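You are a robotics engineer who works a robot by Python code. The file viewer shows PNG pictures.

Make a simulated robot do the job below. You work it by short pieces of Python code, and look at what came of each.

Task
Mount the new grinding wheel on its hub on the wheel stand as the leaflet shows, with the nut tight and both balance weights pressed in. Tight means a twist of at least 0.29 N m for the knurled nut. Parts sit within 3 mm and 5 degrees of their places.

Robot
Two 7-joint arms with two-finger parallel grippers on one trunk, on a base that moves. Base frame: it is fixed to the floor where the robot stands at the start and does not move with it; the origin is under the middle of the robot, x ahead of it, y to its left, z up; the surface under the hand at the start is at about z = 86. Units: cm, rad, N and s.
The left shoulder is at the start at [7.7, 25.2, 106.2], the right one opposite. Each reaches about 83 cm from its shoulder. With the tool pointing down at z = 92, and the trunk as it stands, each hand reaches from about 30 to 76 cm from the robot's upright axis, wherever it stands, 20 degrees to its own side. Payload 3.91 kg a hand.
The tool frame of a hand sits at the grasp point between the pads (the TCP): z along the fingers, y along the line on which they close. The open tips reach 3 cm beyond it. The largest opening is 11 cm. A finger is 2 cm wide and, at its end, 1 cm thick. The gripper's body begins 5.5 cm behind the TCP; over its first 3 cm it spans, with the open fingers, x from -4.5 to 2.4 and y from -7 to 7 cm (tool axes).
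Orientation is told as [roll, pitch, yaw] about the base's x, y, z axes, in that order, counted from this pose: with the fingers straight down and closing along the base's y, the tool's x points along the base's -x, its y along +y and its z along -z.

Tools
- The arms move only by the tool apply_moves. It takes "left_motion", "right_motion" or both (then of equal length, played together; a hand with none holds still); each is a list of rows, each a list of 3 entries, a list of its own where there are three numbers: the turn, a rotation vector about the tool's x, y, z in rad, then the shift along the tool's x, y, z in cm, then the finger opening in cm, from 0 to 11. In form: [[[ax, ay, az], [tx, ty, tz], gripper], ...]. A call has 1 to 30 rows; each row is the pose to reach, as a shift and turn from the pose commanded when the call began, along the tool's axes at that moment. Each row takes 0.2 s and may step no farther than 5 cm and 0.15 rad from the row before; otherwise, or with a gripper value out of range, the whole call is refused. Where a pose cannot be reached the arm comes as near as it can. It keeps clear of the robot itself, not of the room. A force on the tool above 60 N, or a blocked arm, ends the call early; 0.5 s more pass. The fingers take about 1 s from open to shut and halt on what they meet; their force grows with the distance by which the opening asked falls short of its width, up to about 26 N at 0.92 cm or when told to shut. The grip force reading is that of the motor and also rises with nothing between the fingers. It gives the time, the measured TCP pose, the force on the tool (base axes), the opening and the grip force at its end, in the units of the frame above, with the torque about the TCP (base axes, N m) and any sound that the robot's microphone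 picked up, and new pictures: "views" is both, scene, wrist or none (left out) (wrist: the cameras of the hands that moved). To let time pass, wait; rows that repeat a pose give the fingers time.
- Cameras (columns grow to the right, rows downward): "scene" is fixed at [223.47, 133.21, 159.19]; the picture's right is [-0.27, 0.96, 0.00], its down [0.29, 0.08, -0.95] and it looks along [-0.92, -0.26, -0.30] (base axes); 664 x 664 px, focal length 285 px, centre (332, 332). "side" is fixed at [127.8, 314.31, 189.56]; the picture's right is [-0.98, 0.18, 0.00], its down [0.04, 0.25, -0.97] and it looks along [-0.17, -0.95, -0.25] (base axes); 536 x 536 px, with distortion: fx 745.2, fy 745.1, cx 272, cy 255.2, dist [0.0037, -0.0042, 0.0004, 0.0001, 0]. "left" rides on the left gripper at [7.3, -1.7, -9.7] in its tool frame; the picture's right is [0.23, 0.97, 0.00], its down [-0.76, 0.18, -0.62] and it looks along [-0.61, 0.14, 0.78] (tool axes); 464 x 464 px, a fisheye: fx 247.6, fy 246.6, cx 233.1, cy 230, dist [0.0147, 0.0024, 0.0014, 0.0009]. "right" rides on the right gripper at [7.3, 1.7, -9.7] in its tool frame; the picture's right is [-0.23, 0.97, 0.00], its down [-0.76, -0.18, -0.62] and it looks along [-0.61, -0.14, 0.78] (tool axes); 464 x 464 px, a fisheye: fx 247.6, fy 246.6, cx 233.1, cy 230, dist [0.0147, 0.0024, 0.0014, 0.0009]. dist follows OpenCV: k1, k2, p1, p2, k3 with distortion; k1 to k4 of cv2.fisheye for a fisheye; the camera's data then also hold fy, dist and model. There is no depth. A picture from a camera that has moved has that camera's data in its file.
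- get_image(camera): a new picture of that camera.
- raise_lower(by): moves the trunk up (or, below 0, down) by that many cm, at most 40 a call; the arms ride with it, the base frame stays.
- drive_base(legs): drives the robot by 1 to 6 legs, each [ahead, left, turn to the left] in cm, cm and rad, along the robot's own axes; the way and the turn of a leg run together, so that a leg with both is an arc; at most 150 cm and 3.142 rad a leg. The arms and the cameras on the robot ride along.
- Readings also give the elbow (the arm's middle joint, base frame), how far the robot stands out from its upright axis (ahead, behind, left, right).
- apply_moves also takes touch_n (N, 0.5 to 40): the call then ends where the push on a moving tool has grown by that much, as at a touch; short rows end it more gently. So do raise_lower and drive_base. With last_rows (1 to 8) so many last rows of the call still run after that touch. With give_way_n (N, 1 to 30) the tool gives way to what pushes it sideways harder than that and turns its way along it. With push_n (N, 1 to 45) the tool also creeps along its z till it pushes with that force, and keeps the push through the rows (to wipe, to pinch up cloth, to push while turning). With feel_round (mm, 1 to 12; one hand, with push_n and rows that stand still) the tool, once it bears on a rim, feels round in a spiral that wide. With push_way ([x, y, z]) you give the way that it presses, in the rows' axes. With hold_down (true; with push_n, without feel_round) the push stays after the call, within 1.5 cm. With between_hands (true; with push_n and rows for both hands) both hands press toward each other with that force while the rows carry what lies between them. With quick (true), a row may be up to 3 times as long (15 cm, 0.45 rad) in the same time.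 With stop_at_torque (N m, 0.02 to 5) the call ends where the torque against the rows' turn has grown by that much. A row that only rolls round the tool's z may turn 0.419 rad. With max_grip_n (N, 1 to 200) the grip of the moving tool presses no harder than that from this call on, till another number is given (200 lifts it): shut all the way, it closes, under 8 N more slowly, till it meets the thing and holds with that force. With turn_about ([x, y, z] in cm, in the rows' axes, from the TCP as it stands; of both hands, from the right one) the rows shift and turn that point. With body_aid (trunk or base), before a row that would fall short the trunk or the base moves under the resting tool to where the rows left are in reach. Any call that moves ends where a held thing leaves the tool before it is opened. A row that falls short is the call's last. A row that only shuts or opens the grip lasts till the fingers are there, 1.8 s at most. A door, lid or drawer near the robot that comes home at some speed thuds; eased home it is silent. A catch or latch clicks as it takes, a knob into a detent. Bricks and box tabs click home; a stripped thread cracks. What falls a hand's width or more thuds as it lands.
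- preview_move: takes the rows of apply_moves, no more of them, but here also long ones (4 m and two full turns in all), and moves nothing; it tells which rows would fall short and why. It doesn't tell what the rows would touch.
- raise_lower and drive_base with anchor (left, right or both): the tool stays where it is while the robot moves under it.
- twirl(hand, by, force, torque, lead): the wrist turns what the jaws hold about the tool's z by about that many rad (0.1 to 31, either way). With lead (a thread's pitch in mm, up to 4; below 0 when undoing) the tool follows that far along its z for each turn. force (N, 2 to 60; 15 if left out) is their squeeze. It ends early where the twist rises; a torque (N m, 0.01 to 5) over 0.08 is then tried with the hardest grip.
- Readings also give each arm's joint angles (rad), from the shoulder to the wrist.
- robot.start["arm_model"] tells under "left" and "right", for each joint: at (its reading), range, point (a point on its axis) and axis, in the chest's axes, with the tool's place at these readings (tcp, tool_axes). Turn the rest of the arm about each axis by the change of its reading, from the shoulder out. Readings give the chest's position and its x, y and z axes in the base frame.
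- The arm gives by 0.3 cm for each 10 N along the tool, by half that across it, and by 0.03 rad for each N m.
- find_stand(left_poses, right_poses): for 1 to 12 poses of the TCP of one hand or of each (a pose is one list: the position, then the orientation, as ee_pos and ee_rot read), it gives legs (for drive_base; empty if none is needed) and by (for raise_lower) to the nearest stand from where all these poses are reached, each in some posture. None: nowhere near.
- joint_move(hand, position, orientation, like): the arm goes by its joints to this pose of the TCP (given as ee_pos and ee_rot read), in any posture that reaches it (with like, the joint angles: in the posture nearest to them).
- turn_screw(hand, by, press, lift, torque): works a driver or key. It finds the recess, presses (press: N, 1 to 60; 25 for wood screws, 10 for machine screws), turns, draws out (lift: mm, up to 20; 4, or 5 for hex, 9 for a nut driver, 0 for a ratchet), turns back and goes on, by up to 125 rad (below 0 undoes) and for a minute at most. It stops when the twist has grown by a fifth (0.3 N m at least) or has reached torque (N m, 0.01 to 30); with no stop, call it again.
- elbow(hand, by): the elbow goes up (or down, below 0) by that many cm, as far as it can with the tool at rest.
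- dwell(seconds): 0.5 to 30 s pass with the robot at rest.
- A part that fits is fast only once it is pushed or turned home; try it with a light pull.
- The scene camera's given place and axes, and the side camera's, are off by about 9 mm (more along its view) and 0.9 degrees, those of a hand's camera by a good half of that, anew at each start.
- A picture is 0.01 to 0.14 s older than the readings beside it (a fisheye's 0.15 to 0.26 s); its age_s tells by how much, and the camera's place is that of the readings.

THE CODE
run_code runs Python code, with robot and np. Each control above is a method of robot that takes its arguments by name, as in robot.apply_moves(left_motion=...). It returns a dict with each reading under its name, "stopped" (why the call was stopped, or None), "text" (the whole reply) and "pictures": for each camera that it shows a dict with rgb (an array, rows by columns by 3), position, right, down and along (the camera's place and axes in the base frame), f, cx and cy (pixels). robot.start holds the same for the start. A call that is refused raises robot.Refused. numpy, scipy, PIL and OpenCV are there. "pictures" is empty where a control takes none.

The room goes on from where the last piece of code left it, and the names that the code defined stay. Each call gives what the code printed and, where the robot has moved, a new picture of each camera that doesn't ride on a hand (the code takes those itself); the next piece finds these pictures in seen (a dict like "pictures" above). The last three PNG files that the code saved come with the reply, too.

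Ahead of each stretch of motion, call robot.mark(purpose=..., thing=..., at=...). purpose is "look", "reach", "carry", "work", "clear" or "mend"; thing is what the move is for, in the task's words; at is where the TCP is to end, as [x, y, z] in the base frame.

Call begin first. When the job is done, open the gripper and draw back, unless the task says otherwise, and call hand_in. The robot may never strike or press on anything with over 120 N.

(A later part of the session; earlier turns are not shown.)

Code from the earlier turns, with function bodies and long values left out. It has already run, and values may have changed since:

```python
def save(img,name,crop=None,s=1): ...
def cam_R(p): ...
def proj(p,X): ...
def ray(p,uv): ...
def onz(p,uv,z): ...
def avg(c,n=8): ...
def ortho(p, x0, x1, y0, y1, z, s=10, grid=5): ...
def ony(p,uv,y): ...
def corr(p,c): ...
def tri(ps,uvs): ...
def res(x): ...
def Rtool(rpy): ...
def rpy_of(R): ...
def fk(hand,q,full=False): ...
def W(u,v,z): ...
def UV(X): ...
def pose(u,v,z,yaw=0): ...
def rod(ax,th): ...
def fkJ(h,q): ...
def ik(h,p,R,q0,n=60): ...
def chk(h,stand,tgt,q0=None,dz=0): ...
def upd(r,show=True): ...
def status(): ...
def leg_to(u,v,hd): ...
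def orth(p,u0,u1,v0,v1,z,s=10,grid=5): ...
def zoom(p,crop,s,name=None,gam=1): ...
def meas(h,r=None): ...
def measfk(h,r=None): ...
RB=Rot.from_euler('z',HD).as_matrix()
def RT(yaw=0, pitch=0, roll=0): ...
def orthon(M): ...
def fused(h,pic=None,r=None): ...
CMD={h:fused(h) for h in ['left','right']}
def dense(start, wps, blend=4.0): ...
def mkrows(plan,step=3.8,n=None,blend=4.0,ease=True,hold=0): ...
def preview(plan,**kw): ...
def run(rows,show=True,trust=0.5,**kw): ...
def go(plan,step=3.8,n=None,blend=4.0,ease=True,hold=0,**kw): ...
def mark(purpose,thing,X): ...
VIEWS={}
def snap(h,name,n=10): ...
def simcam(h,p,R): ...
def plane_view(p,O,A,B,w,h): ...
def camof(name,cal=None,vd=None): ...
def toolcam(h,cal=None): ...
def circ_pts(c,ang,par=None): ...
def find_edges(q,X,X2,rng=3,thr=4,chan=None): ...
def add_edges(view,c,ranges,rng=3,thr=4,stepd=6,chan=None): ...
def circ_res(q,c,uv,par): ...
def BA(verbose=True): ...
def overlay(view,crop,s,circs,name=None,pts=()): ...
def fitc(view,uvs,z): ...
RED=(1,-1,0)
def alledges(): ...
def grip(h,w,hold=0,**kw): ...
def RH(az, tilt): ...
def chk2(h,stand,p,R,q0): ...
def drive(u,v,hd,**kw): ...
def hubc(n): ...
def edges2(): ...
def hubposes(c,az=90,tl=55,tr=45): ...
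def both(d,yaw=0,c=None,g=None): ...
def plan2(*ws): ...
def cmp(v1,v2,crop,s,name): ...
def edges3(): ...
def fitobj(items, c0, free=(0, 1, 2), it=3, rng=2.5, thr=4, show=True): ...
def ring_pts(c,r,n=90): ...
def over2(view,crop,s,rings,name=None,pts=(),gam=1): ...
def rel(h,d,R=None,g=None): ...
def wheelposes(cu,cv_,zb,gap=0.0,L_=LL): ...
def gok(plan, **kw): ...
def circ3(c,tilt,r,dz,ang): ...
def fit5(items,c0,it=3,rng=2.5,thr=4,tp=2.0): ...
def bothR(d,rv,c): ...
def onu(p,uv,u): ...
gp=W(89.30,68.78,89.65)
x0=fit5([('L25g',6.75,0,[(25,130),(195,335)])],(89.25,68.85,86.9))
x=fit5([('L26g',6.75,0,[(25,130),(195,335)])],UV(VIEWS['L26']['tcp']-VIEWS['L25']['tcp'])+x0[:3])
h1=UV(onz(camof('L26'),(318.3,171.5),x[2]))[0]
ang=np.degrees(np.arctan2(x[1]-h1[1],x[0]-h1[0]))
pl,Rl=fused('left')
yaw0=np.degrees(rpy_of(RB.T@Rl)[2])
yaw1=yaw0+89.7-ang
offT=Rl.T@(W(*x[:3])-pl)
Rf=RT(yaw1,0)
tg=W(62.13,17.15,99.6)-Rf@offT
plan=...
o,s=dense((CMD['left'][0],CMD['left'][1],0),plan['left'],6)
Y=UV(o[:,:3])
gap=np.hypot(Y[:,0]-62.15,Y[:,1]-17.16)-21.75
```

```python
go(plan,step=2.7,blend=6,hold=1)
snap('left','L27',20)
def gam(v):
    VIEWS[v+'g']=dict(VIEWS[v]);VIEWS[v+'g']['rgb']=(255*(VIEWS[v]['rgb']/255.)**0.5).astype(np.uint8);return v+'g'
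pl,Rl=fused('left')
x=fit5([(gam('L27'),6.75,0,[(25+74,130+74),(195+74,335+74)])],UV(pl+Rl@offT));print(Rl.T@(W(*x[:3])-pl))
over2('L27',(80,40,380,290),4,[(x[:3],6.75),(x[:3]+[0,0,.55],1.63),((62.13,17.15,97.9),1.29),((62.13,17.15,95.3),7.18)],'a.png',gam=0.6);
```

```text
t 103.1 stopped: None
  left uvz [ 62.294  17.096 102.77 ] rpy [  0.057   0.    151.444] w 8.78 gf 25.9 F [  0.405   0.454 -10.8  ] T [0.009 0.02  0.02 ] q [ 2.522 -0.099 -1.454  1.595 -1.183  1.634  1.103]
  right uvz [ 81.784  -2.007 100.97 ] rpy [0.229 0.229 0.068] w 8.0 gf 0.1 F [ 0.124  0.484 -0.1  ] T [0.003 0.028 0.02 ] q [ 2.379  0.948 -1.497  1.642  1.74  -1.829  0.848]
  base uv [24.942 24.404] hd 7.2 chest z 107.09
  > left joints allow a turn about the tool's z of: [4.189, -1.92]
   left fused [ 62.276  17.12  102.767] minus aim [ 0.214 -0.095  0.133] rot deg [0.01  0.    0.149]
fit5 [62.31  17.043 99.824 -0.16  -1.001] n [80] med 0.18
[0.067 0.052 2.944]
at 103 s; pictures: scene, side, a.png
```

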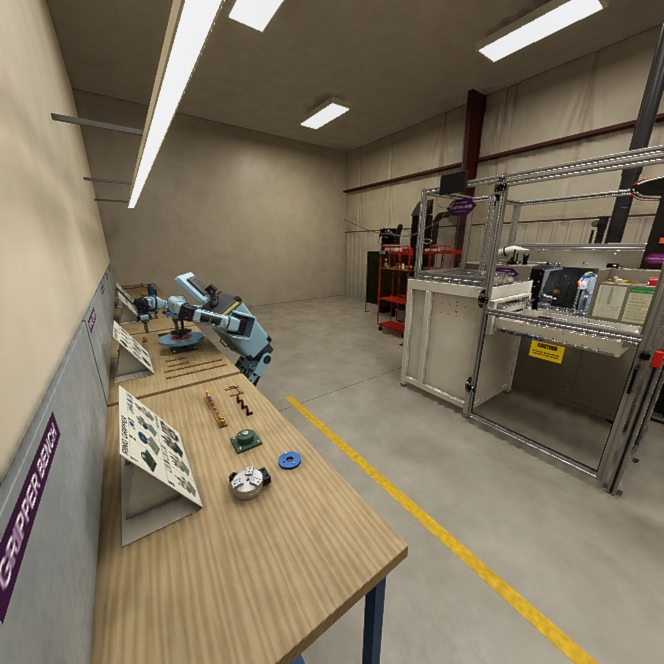

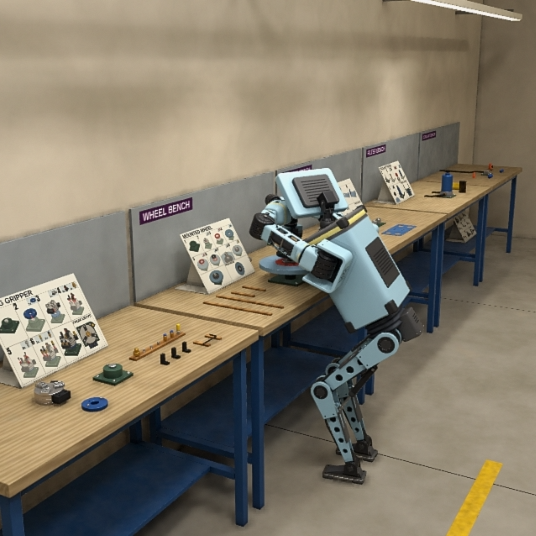

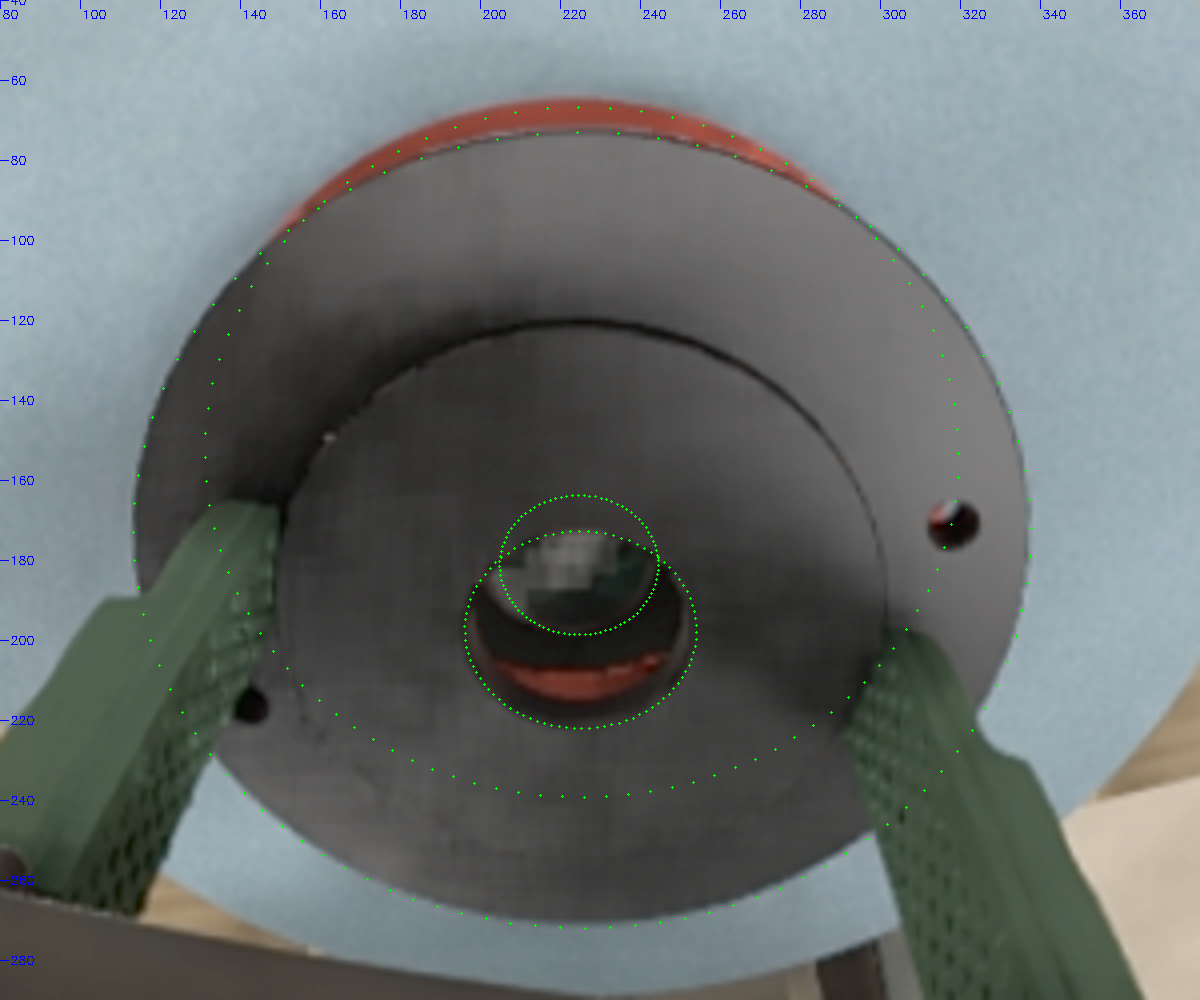

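```python
cf=UV(pl+Rl@offT);print('flange',cf)
c1=fitobj([('L27',7.18,0,[(-70,10)],RED),('L27',15,-0.2,[(115,135),(160,172),(195,215)])],(62.25,17.08,95.3),free=(0,1),rng=3)
c2=fitobj([('L27',7.18,0,[(-70,10)],RED),('L27',3.77,0.4,[(130,170)],RED)],(62.25,17.08,95.3),free=(0,1),rng=3)
print(c1[:2]-cf[:2],c2[:2]-cf[:2])
cmp('L26g','L27g',(80,40,380,290),3,'a.png')
over2('L27',(0,0,464,320),2.4,[(c1,7.18),(c1-[0,0,.2],15),(c1+[0,0,2.6],1.29)],'b.png');
```

```text
flange [62.344 17.055 99.733]
fit [62.32  17.237 95.3  ] n 27 med res 0.14
fit [62.324 17.23  95.3  ] n 25 med res 0.24
[-0.024  0.182] [-0.021  0.174]
at 103 s; pictures: a.png, b.png
```

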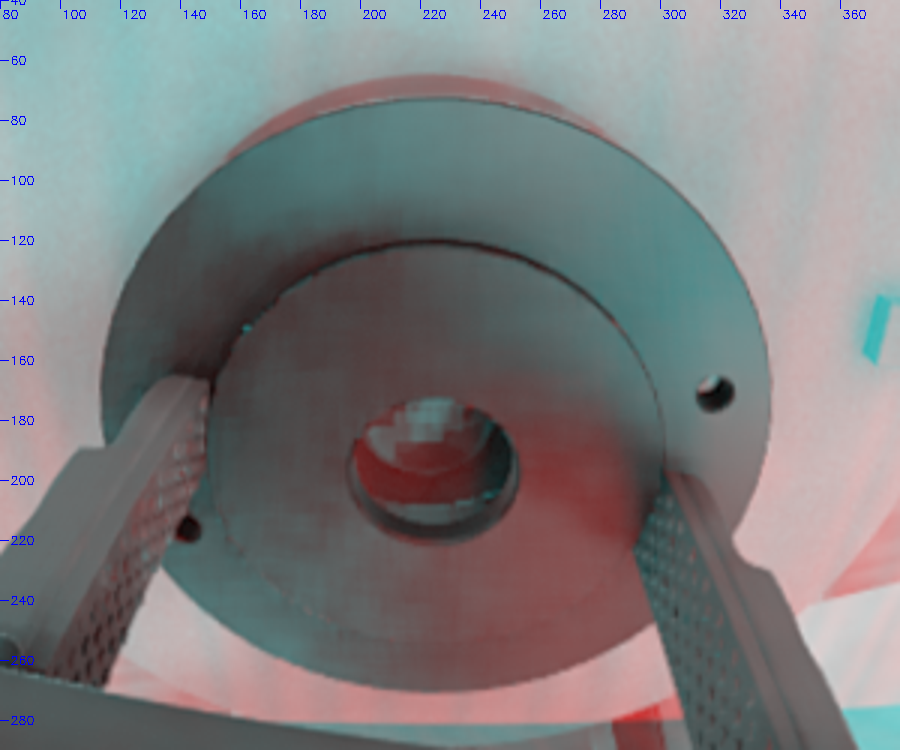

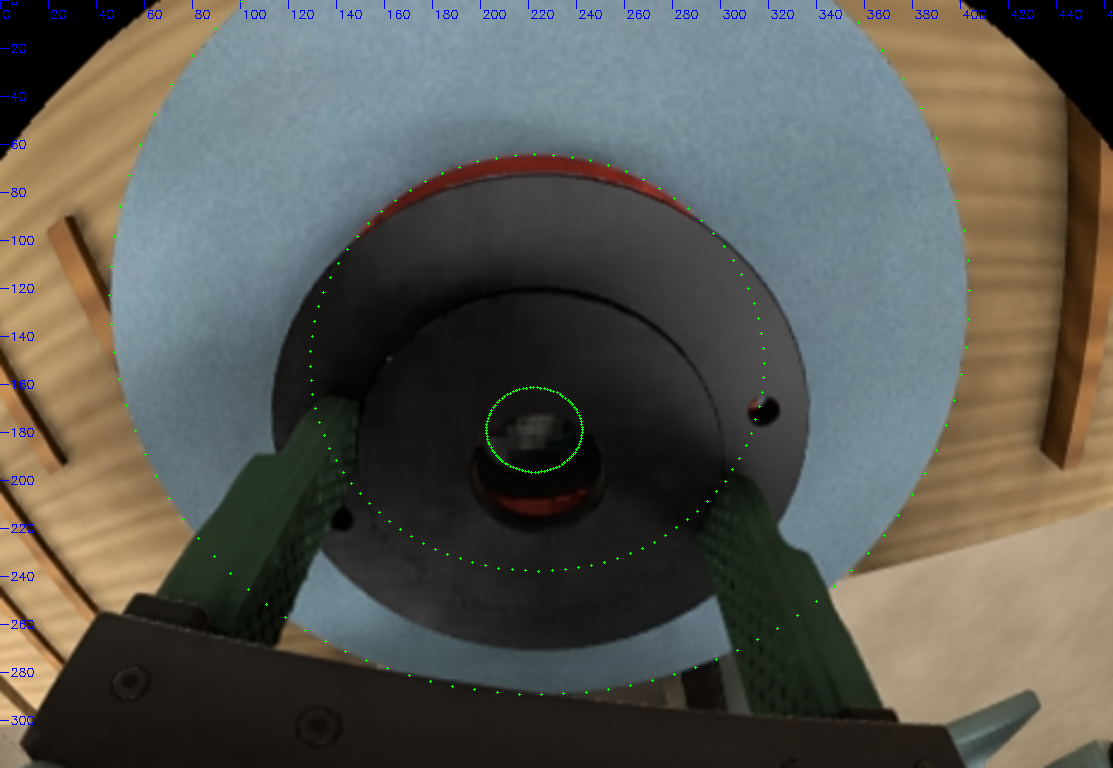

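```python
z0=fused('left')[0]
go({'left':[rel('left',(-0.02,0.17,-0.8)),rel('left',(-0.02,0.17,-3.75))]},n=9,blend=0.3,ease=False,touch_n=8,trust=1)
print(UV(fused('left')[0]-z0))
snap('left','L28',20)
pl,Rl=fused('left');cf=UV(pl+Rl@offT);print(cf)
over2('L28',(80,40,380,290),4,[(cf,6.75),((cf[0],cf[1],97.9),1.29),((cf[0],cf[1],95.3),7.18)],'a.png',gam=0.6);
```

```text
t 105.2 stopped: None
  left uvz [62.045 17.165 99.24 ] rpy [ -0.057   0.    151.444] w 8.78 gf 26.5 F [-1.142  0.622 -2.9  ] T [-0.002  0.05  -0.03 ] q [ 2.471 -0.094 -1.504  1.648 -1.234  1.58   1.129]
  right uvz [ 81.748  -2.01  100.99 ] rpy [0.229 0.229 0.068] w 8.0 gf 0.1 F [0.249 0.329 0.6  ] T [ 0.014 -0.002  0.04 ] q [ 2.379  0.948 -1.497  1.642  1.74  -1.829  0.848]
  base uv [24.942 24.404] hd 7.2 chest z 107.1
  > left joints allow a turn about the tool's z of: [4.189, -2.094]
   left fused [62.112 17.242 99.267] minus aim [-0.037 -0.096  0.316] rot deg [ 0.093 -0.046  0.057]
[-0.164  0.122 -3.501]
[62.183 17.182 96.232]
at 105 s; pictures: scene, side, a.png
```

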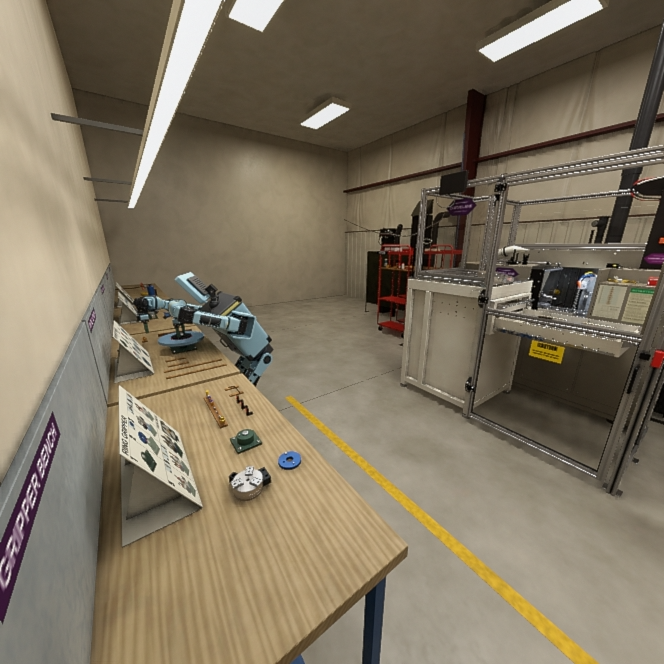

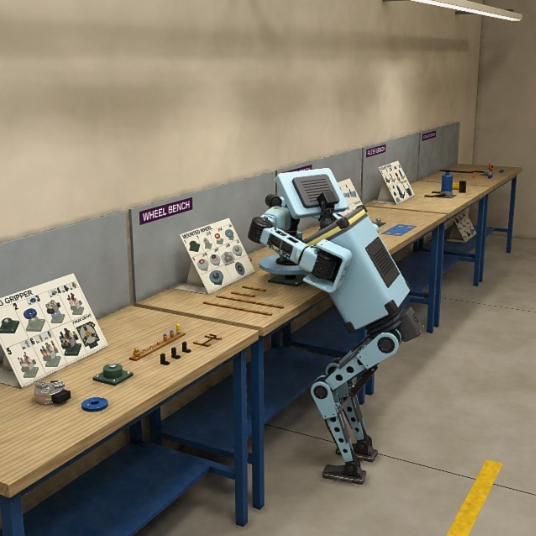

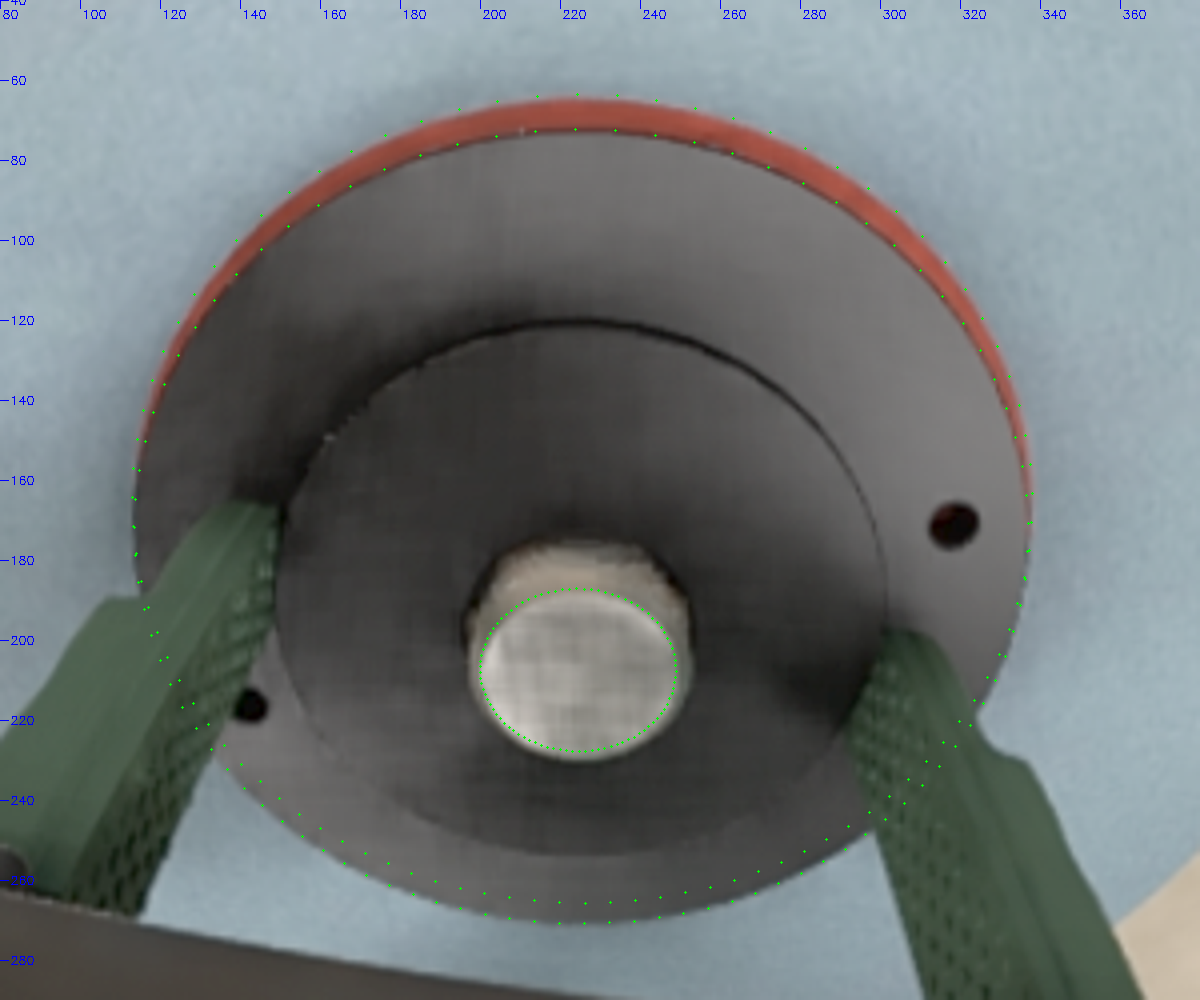

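```python
CMD['right']=fused('right')
cn=fitobj([('R23',2.72,0,[(-80,80)]),('R23',1.45,0,[(0,360)])],(98.9,-3.1,87.6),thr=3)
pl,Rl=CMD['left']
mark('clear','flange',W(62,40,101))
run({'left_motion':[[[0,0,0],[0,0,0],10.2]]},show=False)
plan={'left':[(pl+[0,0,5],Rl,10.2),(W(62,29,104),RT(125,-20),10.5),(W(62,40,101),RH(-90,60),11)],
      'right':[(W(94,-3,97),RT(0,0),8),(W(98.9,-3.1,94),RT(0,0),7.6),(W(98.9,-3.1,92.3),RT(0,0),7.6)]}
preview(plan)
mark('reach','knurled nut',W(98.9,-3.1,89.3))
go(plan)
snap('left','L29',12);snap('right','R24',12)
over2('R24',(150,100,330,260),6,[((98.9,-3.1,87.6),2.72),((98.9,-3.1,87.6),1.45),((98.9,-3.1,85.95),2.72)],'a.png');
over2('L29',(100,20,380,220),4,[((62.15,17.16,96.27),6.75),((62.15,17.16,96.8),4.38),((62.15,17.16,97.9),1.29)],'b.png',gam=0.6);
```

```text
fit [98.196 -2.802 88.176] n 123 med res 0.15
every row is in reach
t 110.2 stopped: None
  left uvz [ 61.964  40.12  100.88 ] rpy [-0.    60.218 90.137] w 10.87 gf 0.0 F [ 0.188 -0.234  0.3  ] T [-0.017 -0.027  0.   ] q [ 1.742  1.037 -0.953  2.243 -0.993  1.007 -0.623]
  right uvz [98.792 -3.1   92.27 ] rpy [-0.115  0.    -0.047] w 7.64 gf 0.0 F [ 0.298 -0.53   0.1  ] T [ 0.028 -0.003 -0.01 ] q [ 2.22   0.436 -1.557  0.539  1.566 -1.66   0.23 ]
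  base uv [24.942 24.404] hd 7.2 chest z 106.91
  > left joints allow a turn about the tool's z of: [2.618, -4.363]
  > right joints allow a turn about the tool's z of: [2.793, -3.142]
   left fused [ 61.989  40.101 100.86 ] minus aim [-0.011  0.101 -0.14 ] rot deg [-0.189  0.018  0.129]
   right fused [98.878 -3.021 92.301] minus aim [-0.022  0.079  0.001] rot deg [-0.084  0.043 -0.034]
at 110 s; pictures: scene, side, a.png, b.png
```

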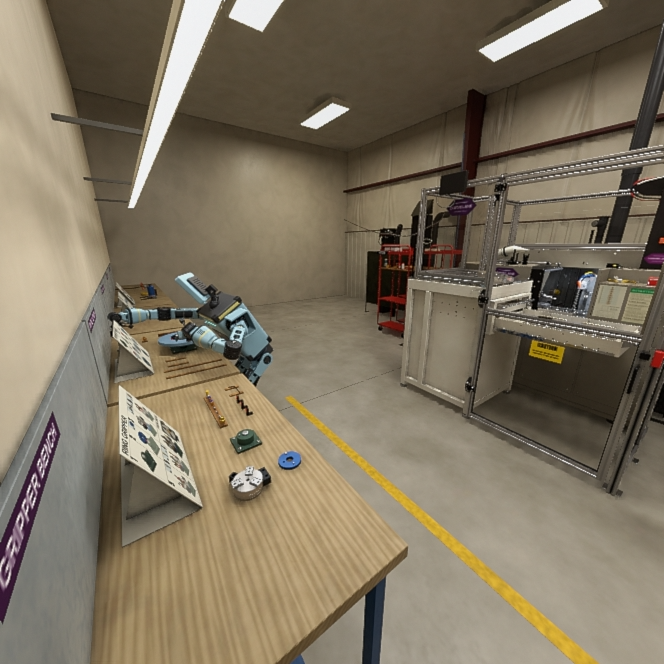

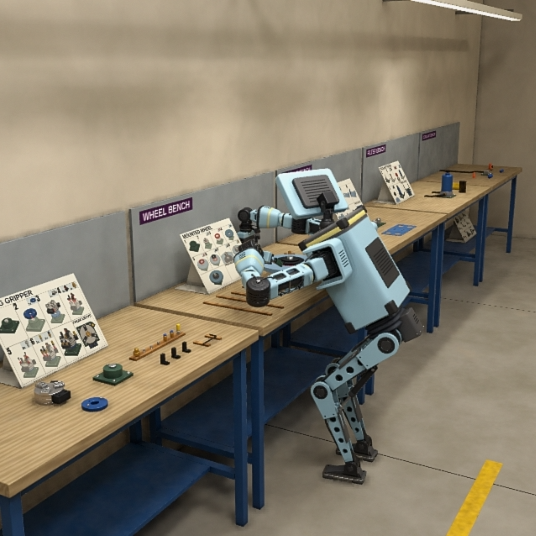

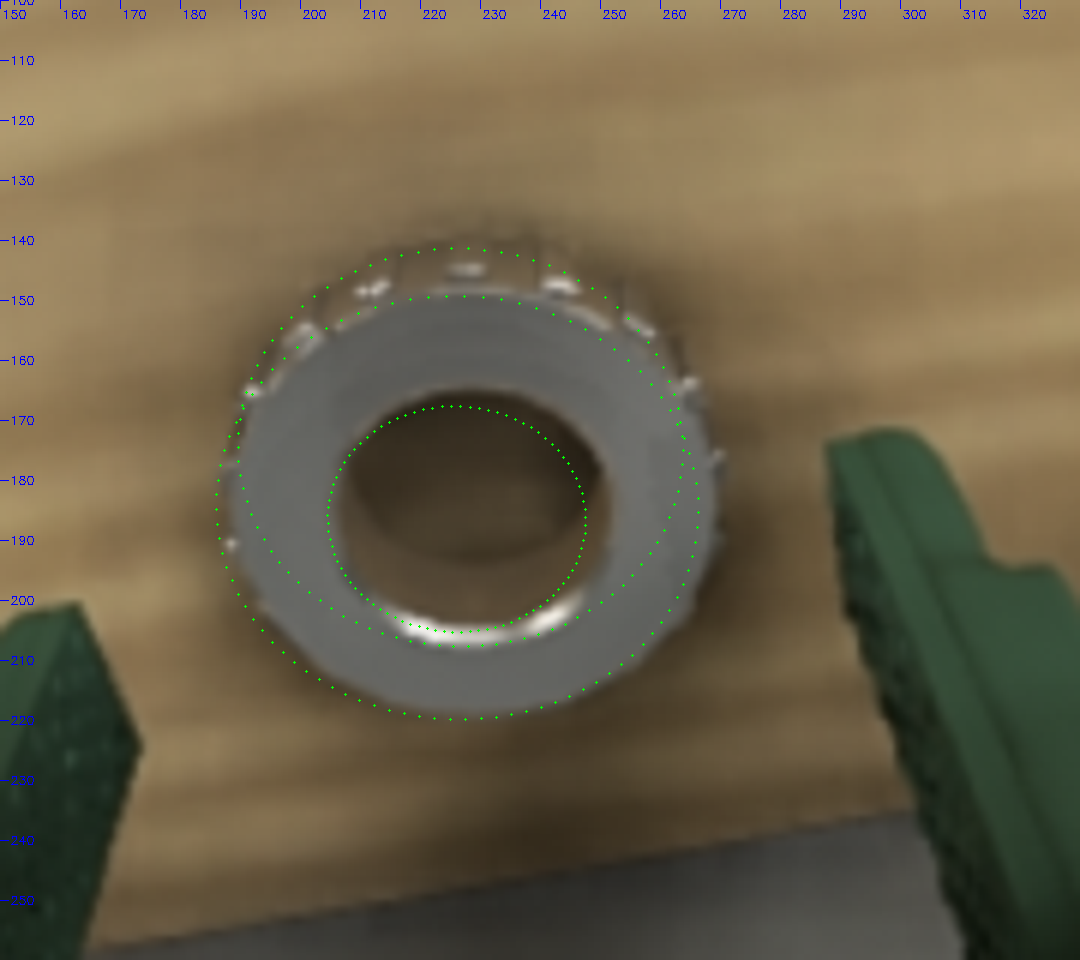

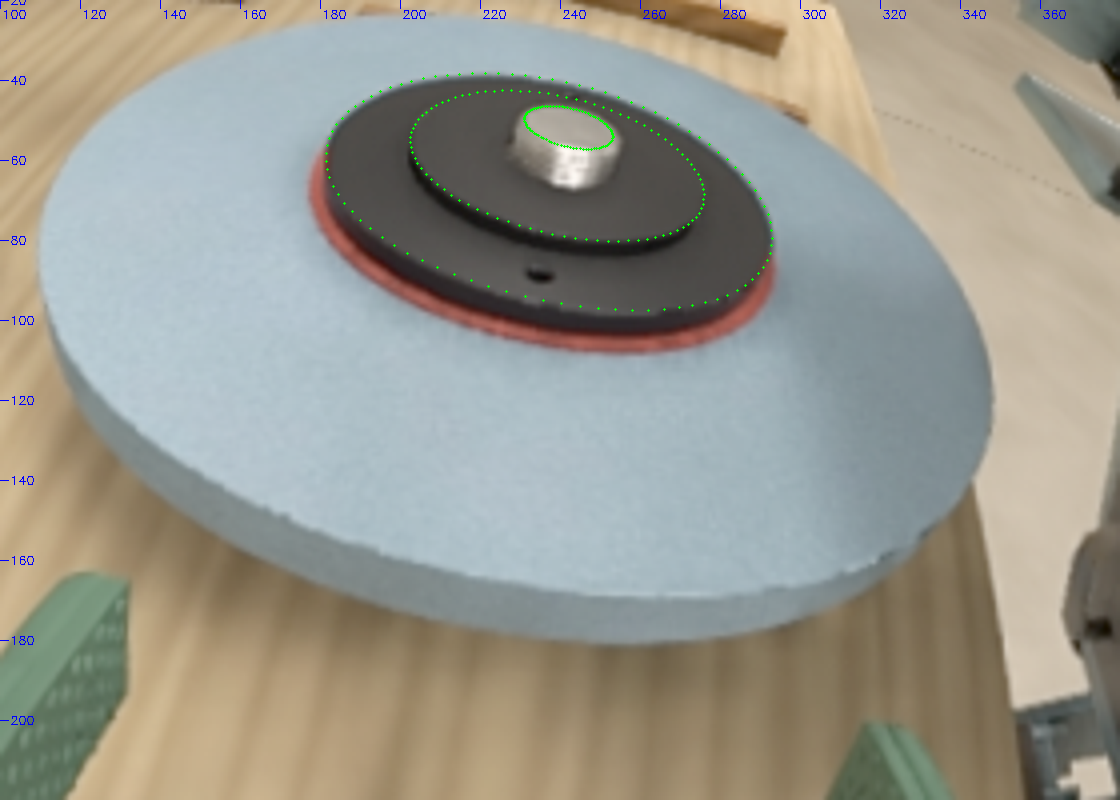

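```python
for z in (87.5,87.7,87.9):
    print(z,fitc('R24',[(229,164.7),(206.7,185),(252,185),(229,208)],z),fitc('R24',[(228,148.5),(188,185),(269,185),(228,219.3)],z))
print('bottom of bore',UV(onz(camof('R24'),(229,193.7),85.96)))
cn=fitc('R24',[(229,164.7),(206.7,185),(252,185),(229,208)],87.65)
CMD['right']=fused('right')
gp=W(cn[0],cn[1],89.35)
go({'right':[(gp,RT(0,0),6.8)]},step=1.5)
grip('right',0)
snap('right','R25',12)
over2('R25',(150,120,330,280),6,[((cn[0],cn[1],87.65),2.72),((cn[0],cn[1],87.65),1.58)],'a.png');
```

```text
87.5 [99.014 -2.906  1.613  0.068] [98.934 -2.951  2.747  0.009]
87.7 [98.911 -2.878  1.591  0.067] [98.832 -2.922  2.71   0.009]
87.9 [98.807 -2.85   1.57   0.066] [98.729 -2.893  2.673  0.009]
bottom of bore [[100.33   -3.279  85.96 ]]
t 111.3 stopped: None
  left uvz [ 61.961  40.092 100.87 ] rpy [ 0.    60.103 90.08 ] w 10.87 gf 0.0 F [ 0.359  0.032 -0.5  ] T [ 0.009  0.02  -0.01 ] q [ 1.742  1.035 -0.953  2.243 -0.995  1.007 -0.621]
  right uvz [98.884 -2.911 89.2  ] rpy [-0.115  0.    -0.047] w 6.78 gf 0.0 F [-0.156 -0.125  0.1  ] T [-0.044 -0.009  0.01 ] q [ 2.169  0.445 -1.546  0.562  1.553 -1.616  0.243]
  base uv [24.942 24.404] hd 7.2 chest z 106.91
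  > right joints allow a turn about the tool's z of: [2.618, -3.142]
   right fused [98.951 -2.892 89.259] minus aim [ 0.015 -0.007 -0.091] rot deg [-0.079  0.024 -0.018]
t 112.4 stopped: None
  left uvz [ 61.962  40.106 100.87 ] rpy [ 0.    60.103 90.08 ] w 10.87 gf 0.1 F [0.156 0.125 0.3  ] T [-0.009 -0.02  -0.03 ] q [ 1.742  1.035 -0.953  2.243 -0.995  1.007 -0.621]
  right uvz [98.89  -2.919 89.21 ] rpy [-0.115  0.    -0.047] w 5.38 gf 26.7 F [0.795 0.767 0.   ] T [-0.028  0.003  0.01 ] q [ 2.169  0.445 -1.546  0.562  1.553 -1.616  0.244]
  base uv [24.942 24.404] hd 7.2 chest z 106.91
  > right joints allow a turn about the tool's z of: [2.618, -3.142]
   right fused [98.952 -2.896 89.263] minus aim [ 0.008 -0.008 -0.042] rot deg [-0.05   0.009 -0.033]
at 112 s; pictures: scene, side, a.png
```

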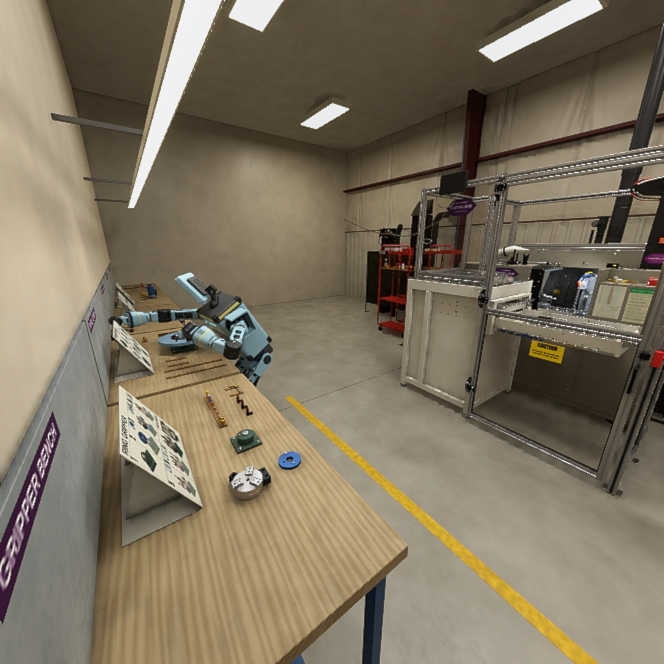

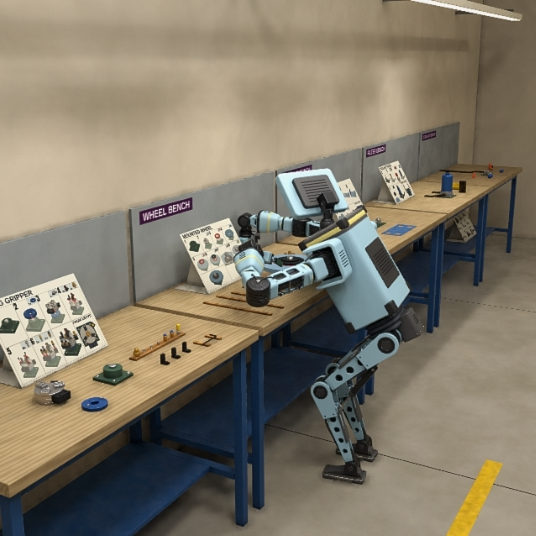

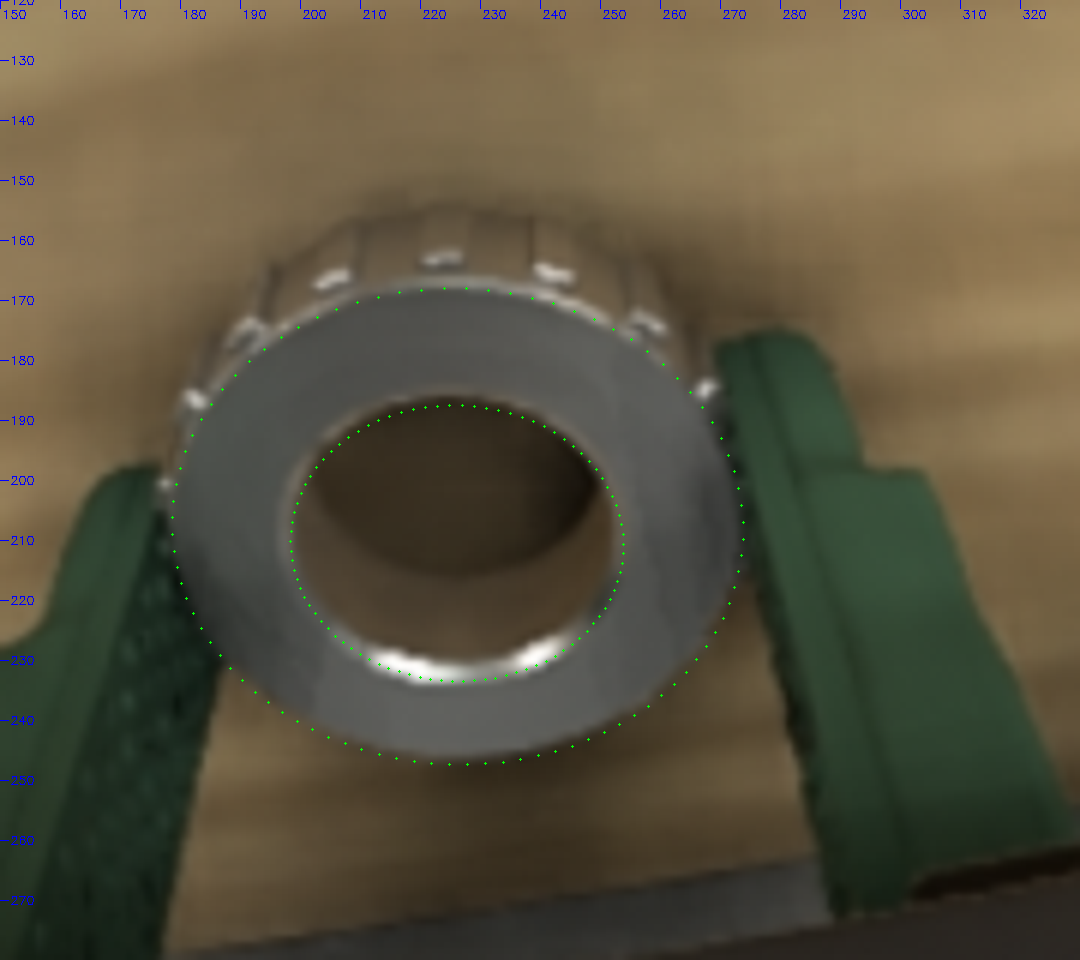

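```python
cn=fitobj([('R25',2.7,0,[(-60,60),(130,230)]),('R25',1.62,0,[(0,360)])],(98.87,-2.9,87.65),free=(0,1),thr=2)
pr,Rr=fused('right');offN=Rr.T@(W(*cn)-pr);print(offN)
Rn=RT(150,0);tg=W(62.15,17.16,100.2)-Rn@offN
plan={'right':[(W(96,-3,96),RT(8,0),0),(W(80,0,102),RT(60,0),0),(tg+W(2,-2,1.0),RT(140,0),0),(tg,Rn,0)]}
preview(plan,step=4.2)
mark('carry','knurled nut',tg-[0,0,0.7])
go(plan,step=4.2,hold=1)
snap('right','R26',12);snap('left','L30',12)
pr,Rr=fused('right');cn=UV(pr+Rr@offN);print(cn)
over2('R26',(100,50,360,290),4,[(cn,2.7),(cn,1.62),((62.15,17.16,97.9),1.29),((62.15,17.16,96.27),6.75),((62.15,17.16,95.3),7.18)],'a.png',gam=0.6);
over2('L30',(170,0,310,120),7,[(cn-[0,0,1.7],2.7),((62.15,17.16,97.9),1.29)],'b.png',gam=0.6);
zoom(VIEWS['R5'],(190,165,260,225),14,'c.png',gam=0.6);
```

```text
fit [98.906 -2.899 87.65 ] n 130 med res 0.31
[ 0.046 -0.     1.613]
every row is in reach
t 117.5 stopped: None
  left uvz [ 61.969  40.098 100.87 ] rpy [ 0.    60.103 90.08 ] w 10.87 gf 0.0 F [-0.095  0.437 -0.3  ] T [-0.005 -0.042 -0.04 ] q [ 1.737  1.037 -0.956  2.243 -0.997  1.004 -0.627]
  right uvz [ 62.13   17.092 101.93 ] rpy [  0.      0.057 150.068] w 5.38 gf 26.1 F [ 0.452  0.235 -2.5  ] T [0.022 0.005 0.   ] q [ 2.393  0.609 -1.326  2.197  1.977 -1.752 -0.84 ]
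  base uv [24.942 24.404] hd 7.2 chest z 107.19
  > right joints allow a turn about the tool's z of: [4.014, -2.269]
   right fused [ 62.121  17.077 101.988] minus aim [ 0.01  -0.105  0.175] rot deg [ 0.052 -0.098  0.059]
[ 62.163  17.056 100.375]
at 117 s; pictures: scene, side, a.png, b.png, c.png
```

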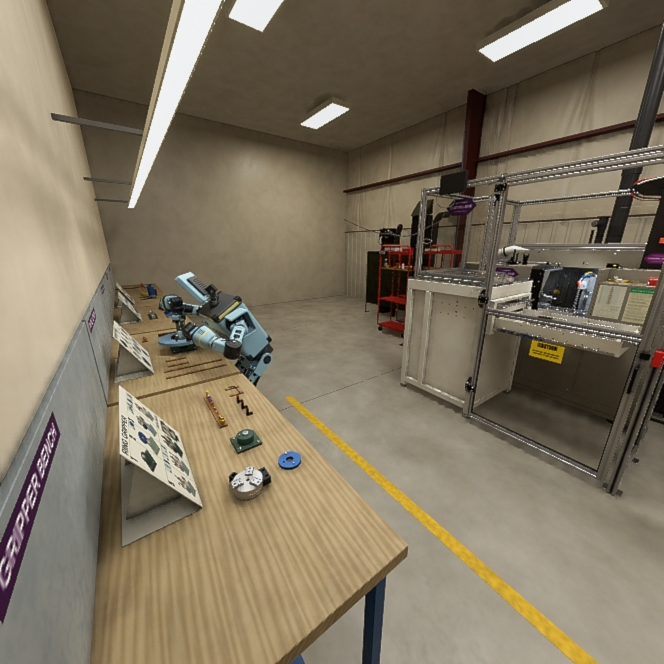

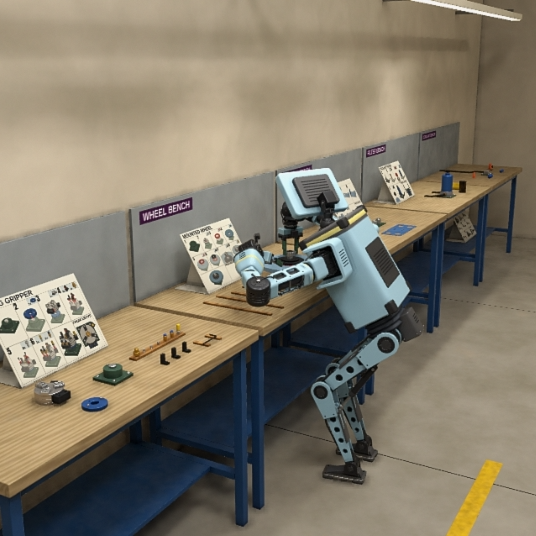

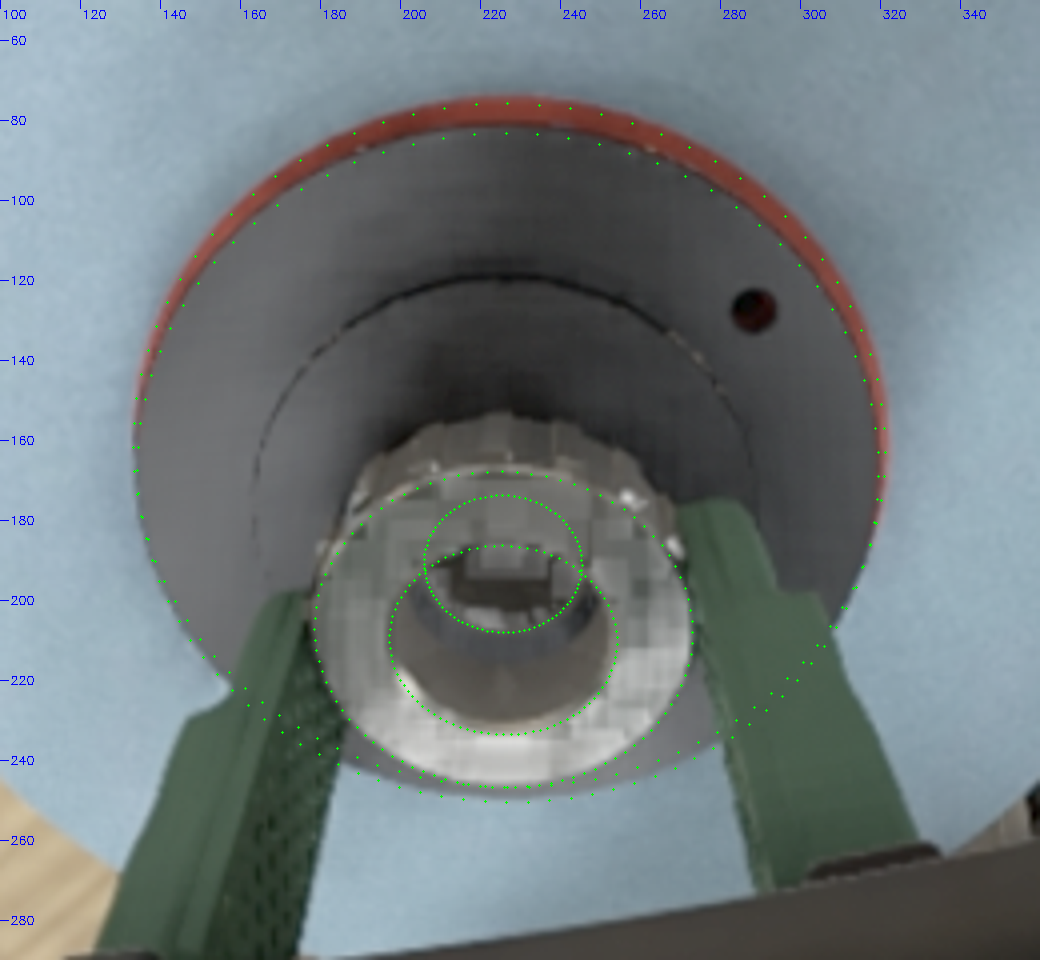

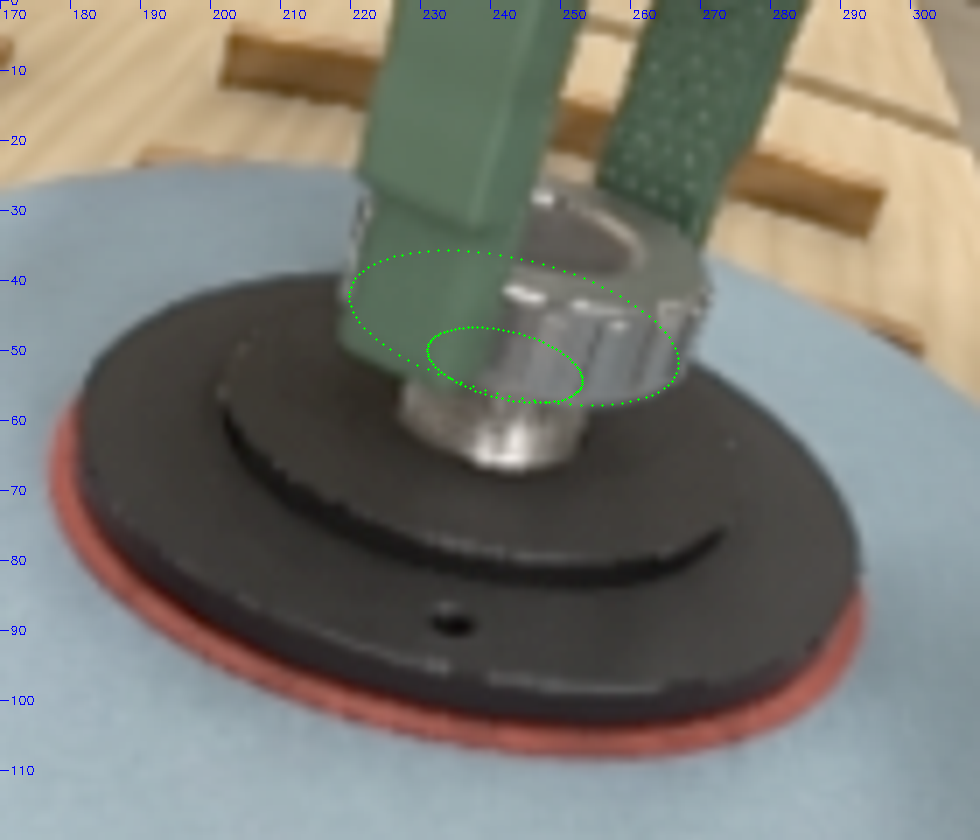

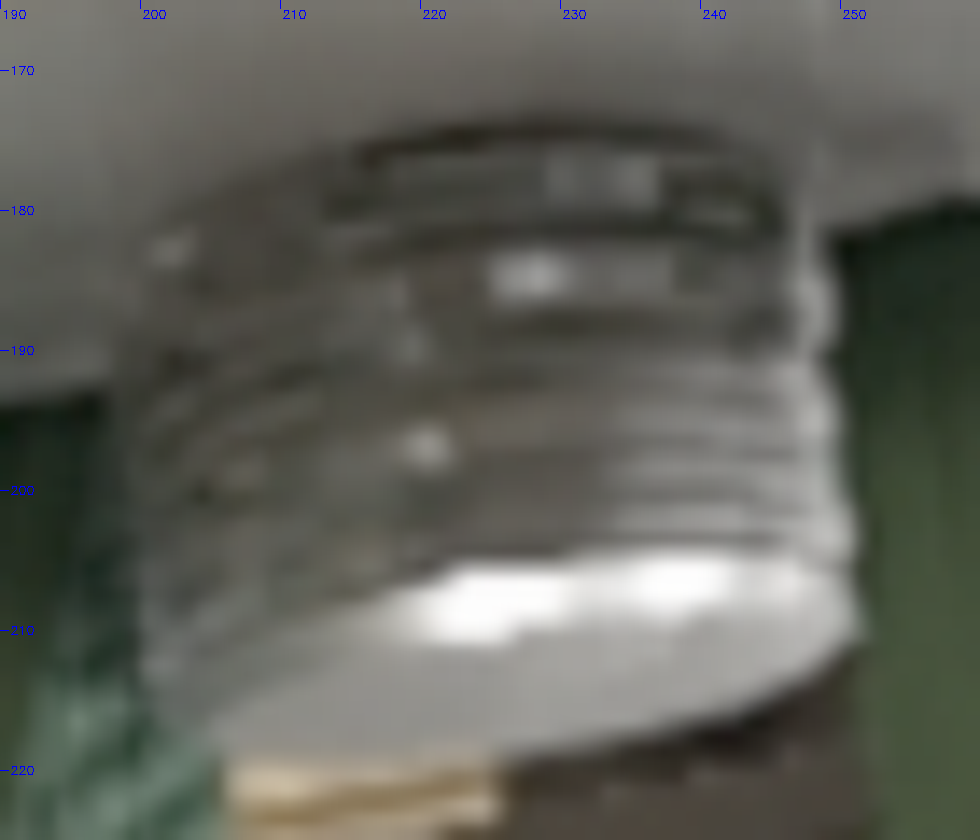

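```python
c1=fitobj([('R26',7.18,0,[(-105,45)],RED),(gam('R26'),6.75,0.97,[(-125,-105),(55,75),(140,160)])],(62.22,17.1,95.3),free=(0,1),rng=3)
d=c1[:2]-cn[:2];print(d)
z0=fused('right')[0]
go({'right':[rel('right',(d[0],d[1],-0.5)),rel('right',(d[0],d[1],-2.0))]},n=7,blend=0.3,ease=False,touch_n=5,trust=1)
print(UV(fused('right')[0]-z0))
snap('right','R27',12);snap('left','L31',12)
pr,Rr=fused('right');cn=UV(pr+Rr@offN);print(cn,'bottom',cn[2]-1.7)
over2('R27',(150,120,330,280),5,[(cn,2.7),(cn,1.62),((c1[0],c1[1],97.9),1.29)],'a.png',gam=0.6);
over2('L31',(170,0,310,120),7,[(cn-[0,0,1.7],2.7)],'b.png',gam=0.6);
```

```text
fit [62.236 17.056 95.3  ] n 52 med res 0.22
[ 0.073 -0.   ]
t 119.0 stopped: stopped in row 5 (right hand): the force on the tool changed by as much as was asked; the commanded pose now lies on the row's line, as far along as the tool got
  left uvz [ 61.976  40.104 100.86 ] rpy [ 0.115 60.218 90.252] w 10.87 gf 0.0 F [-0.532  0.342 -0.5  ] T [-0.006  0.008 -0.03 ] q [ 1.745  1.035 -0.951  2.243 -0.993  1.009 -0.62 ]
  right uvz [ 62.009  17.162 100.9  ] rpy [  0.      0.057 150.068] w 5.31 gf 24.8 F [-0.283  0.671 -3.4  ] T [-0.009 -0.02   0.01 ] q [ 2.4    0.613 -1.351  2.208  1.967 -1.731 -0.84 ]
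  base uv [24.942 24.404] hd 7.2 chest z 106.88
  > right joints allow a turn about the tool's z of: [4.014, -2.269]
  > stopped in row 5 (right hand): the force on the tool changed by as much as was asked; the commanded pose now lies on the row's line, as far along as the tool got
   right fused [ 62.137  17.14  100.977] minus aim [-0.051  0.011  1.077] rot deg [-0.007 -0.013  0.002]
[ 0.017  0.063 -1.011]
[62.179 17.118 99.364] bottom 97.66426726032086
at 119 s; pictures: scene, side, a.png, b.png
```

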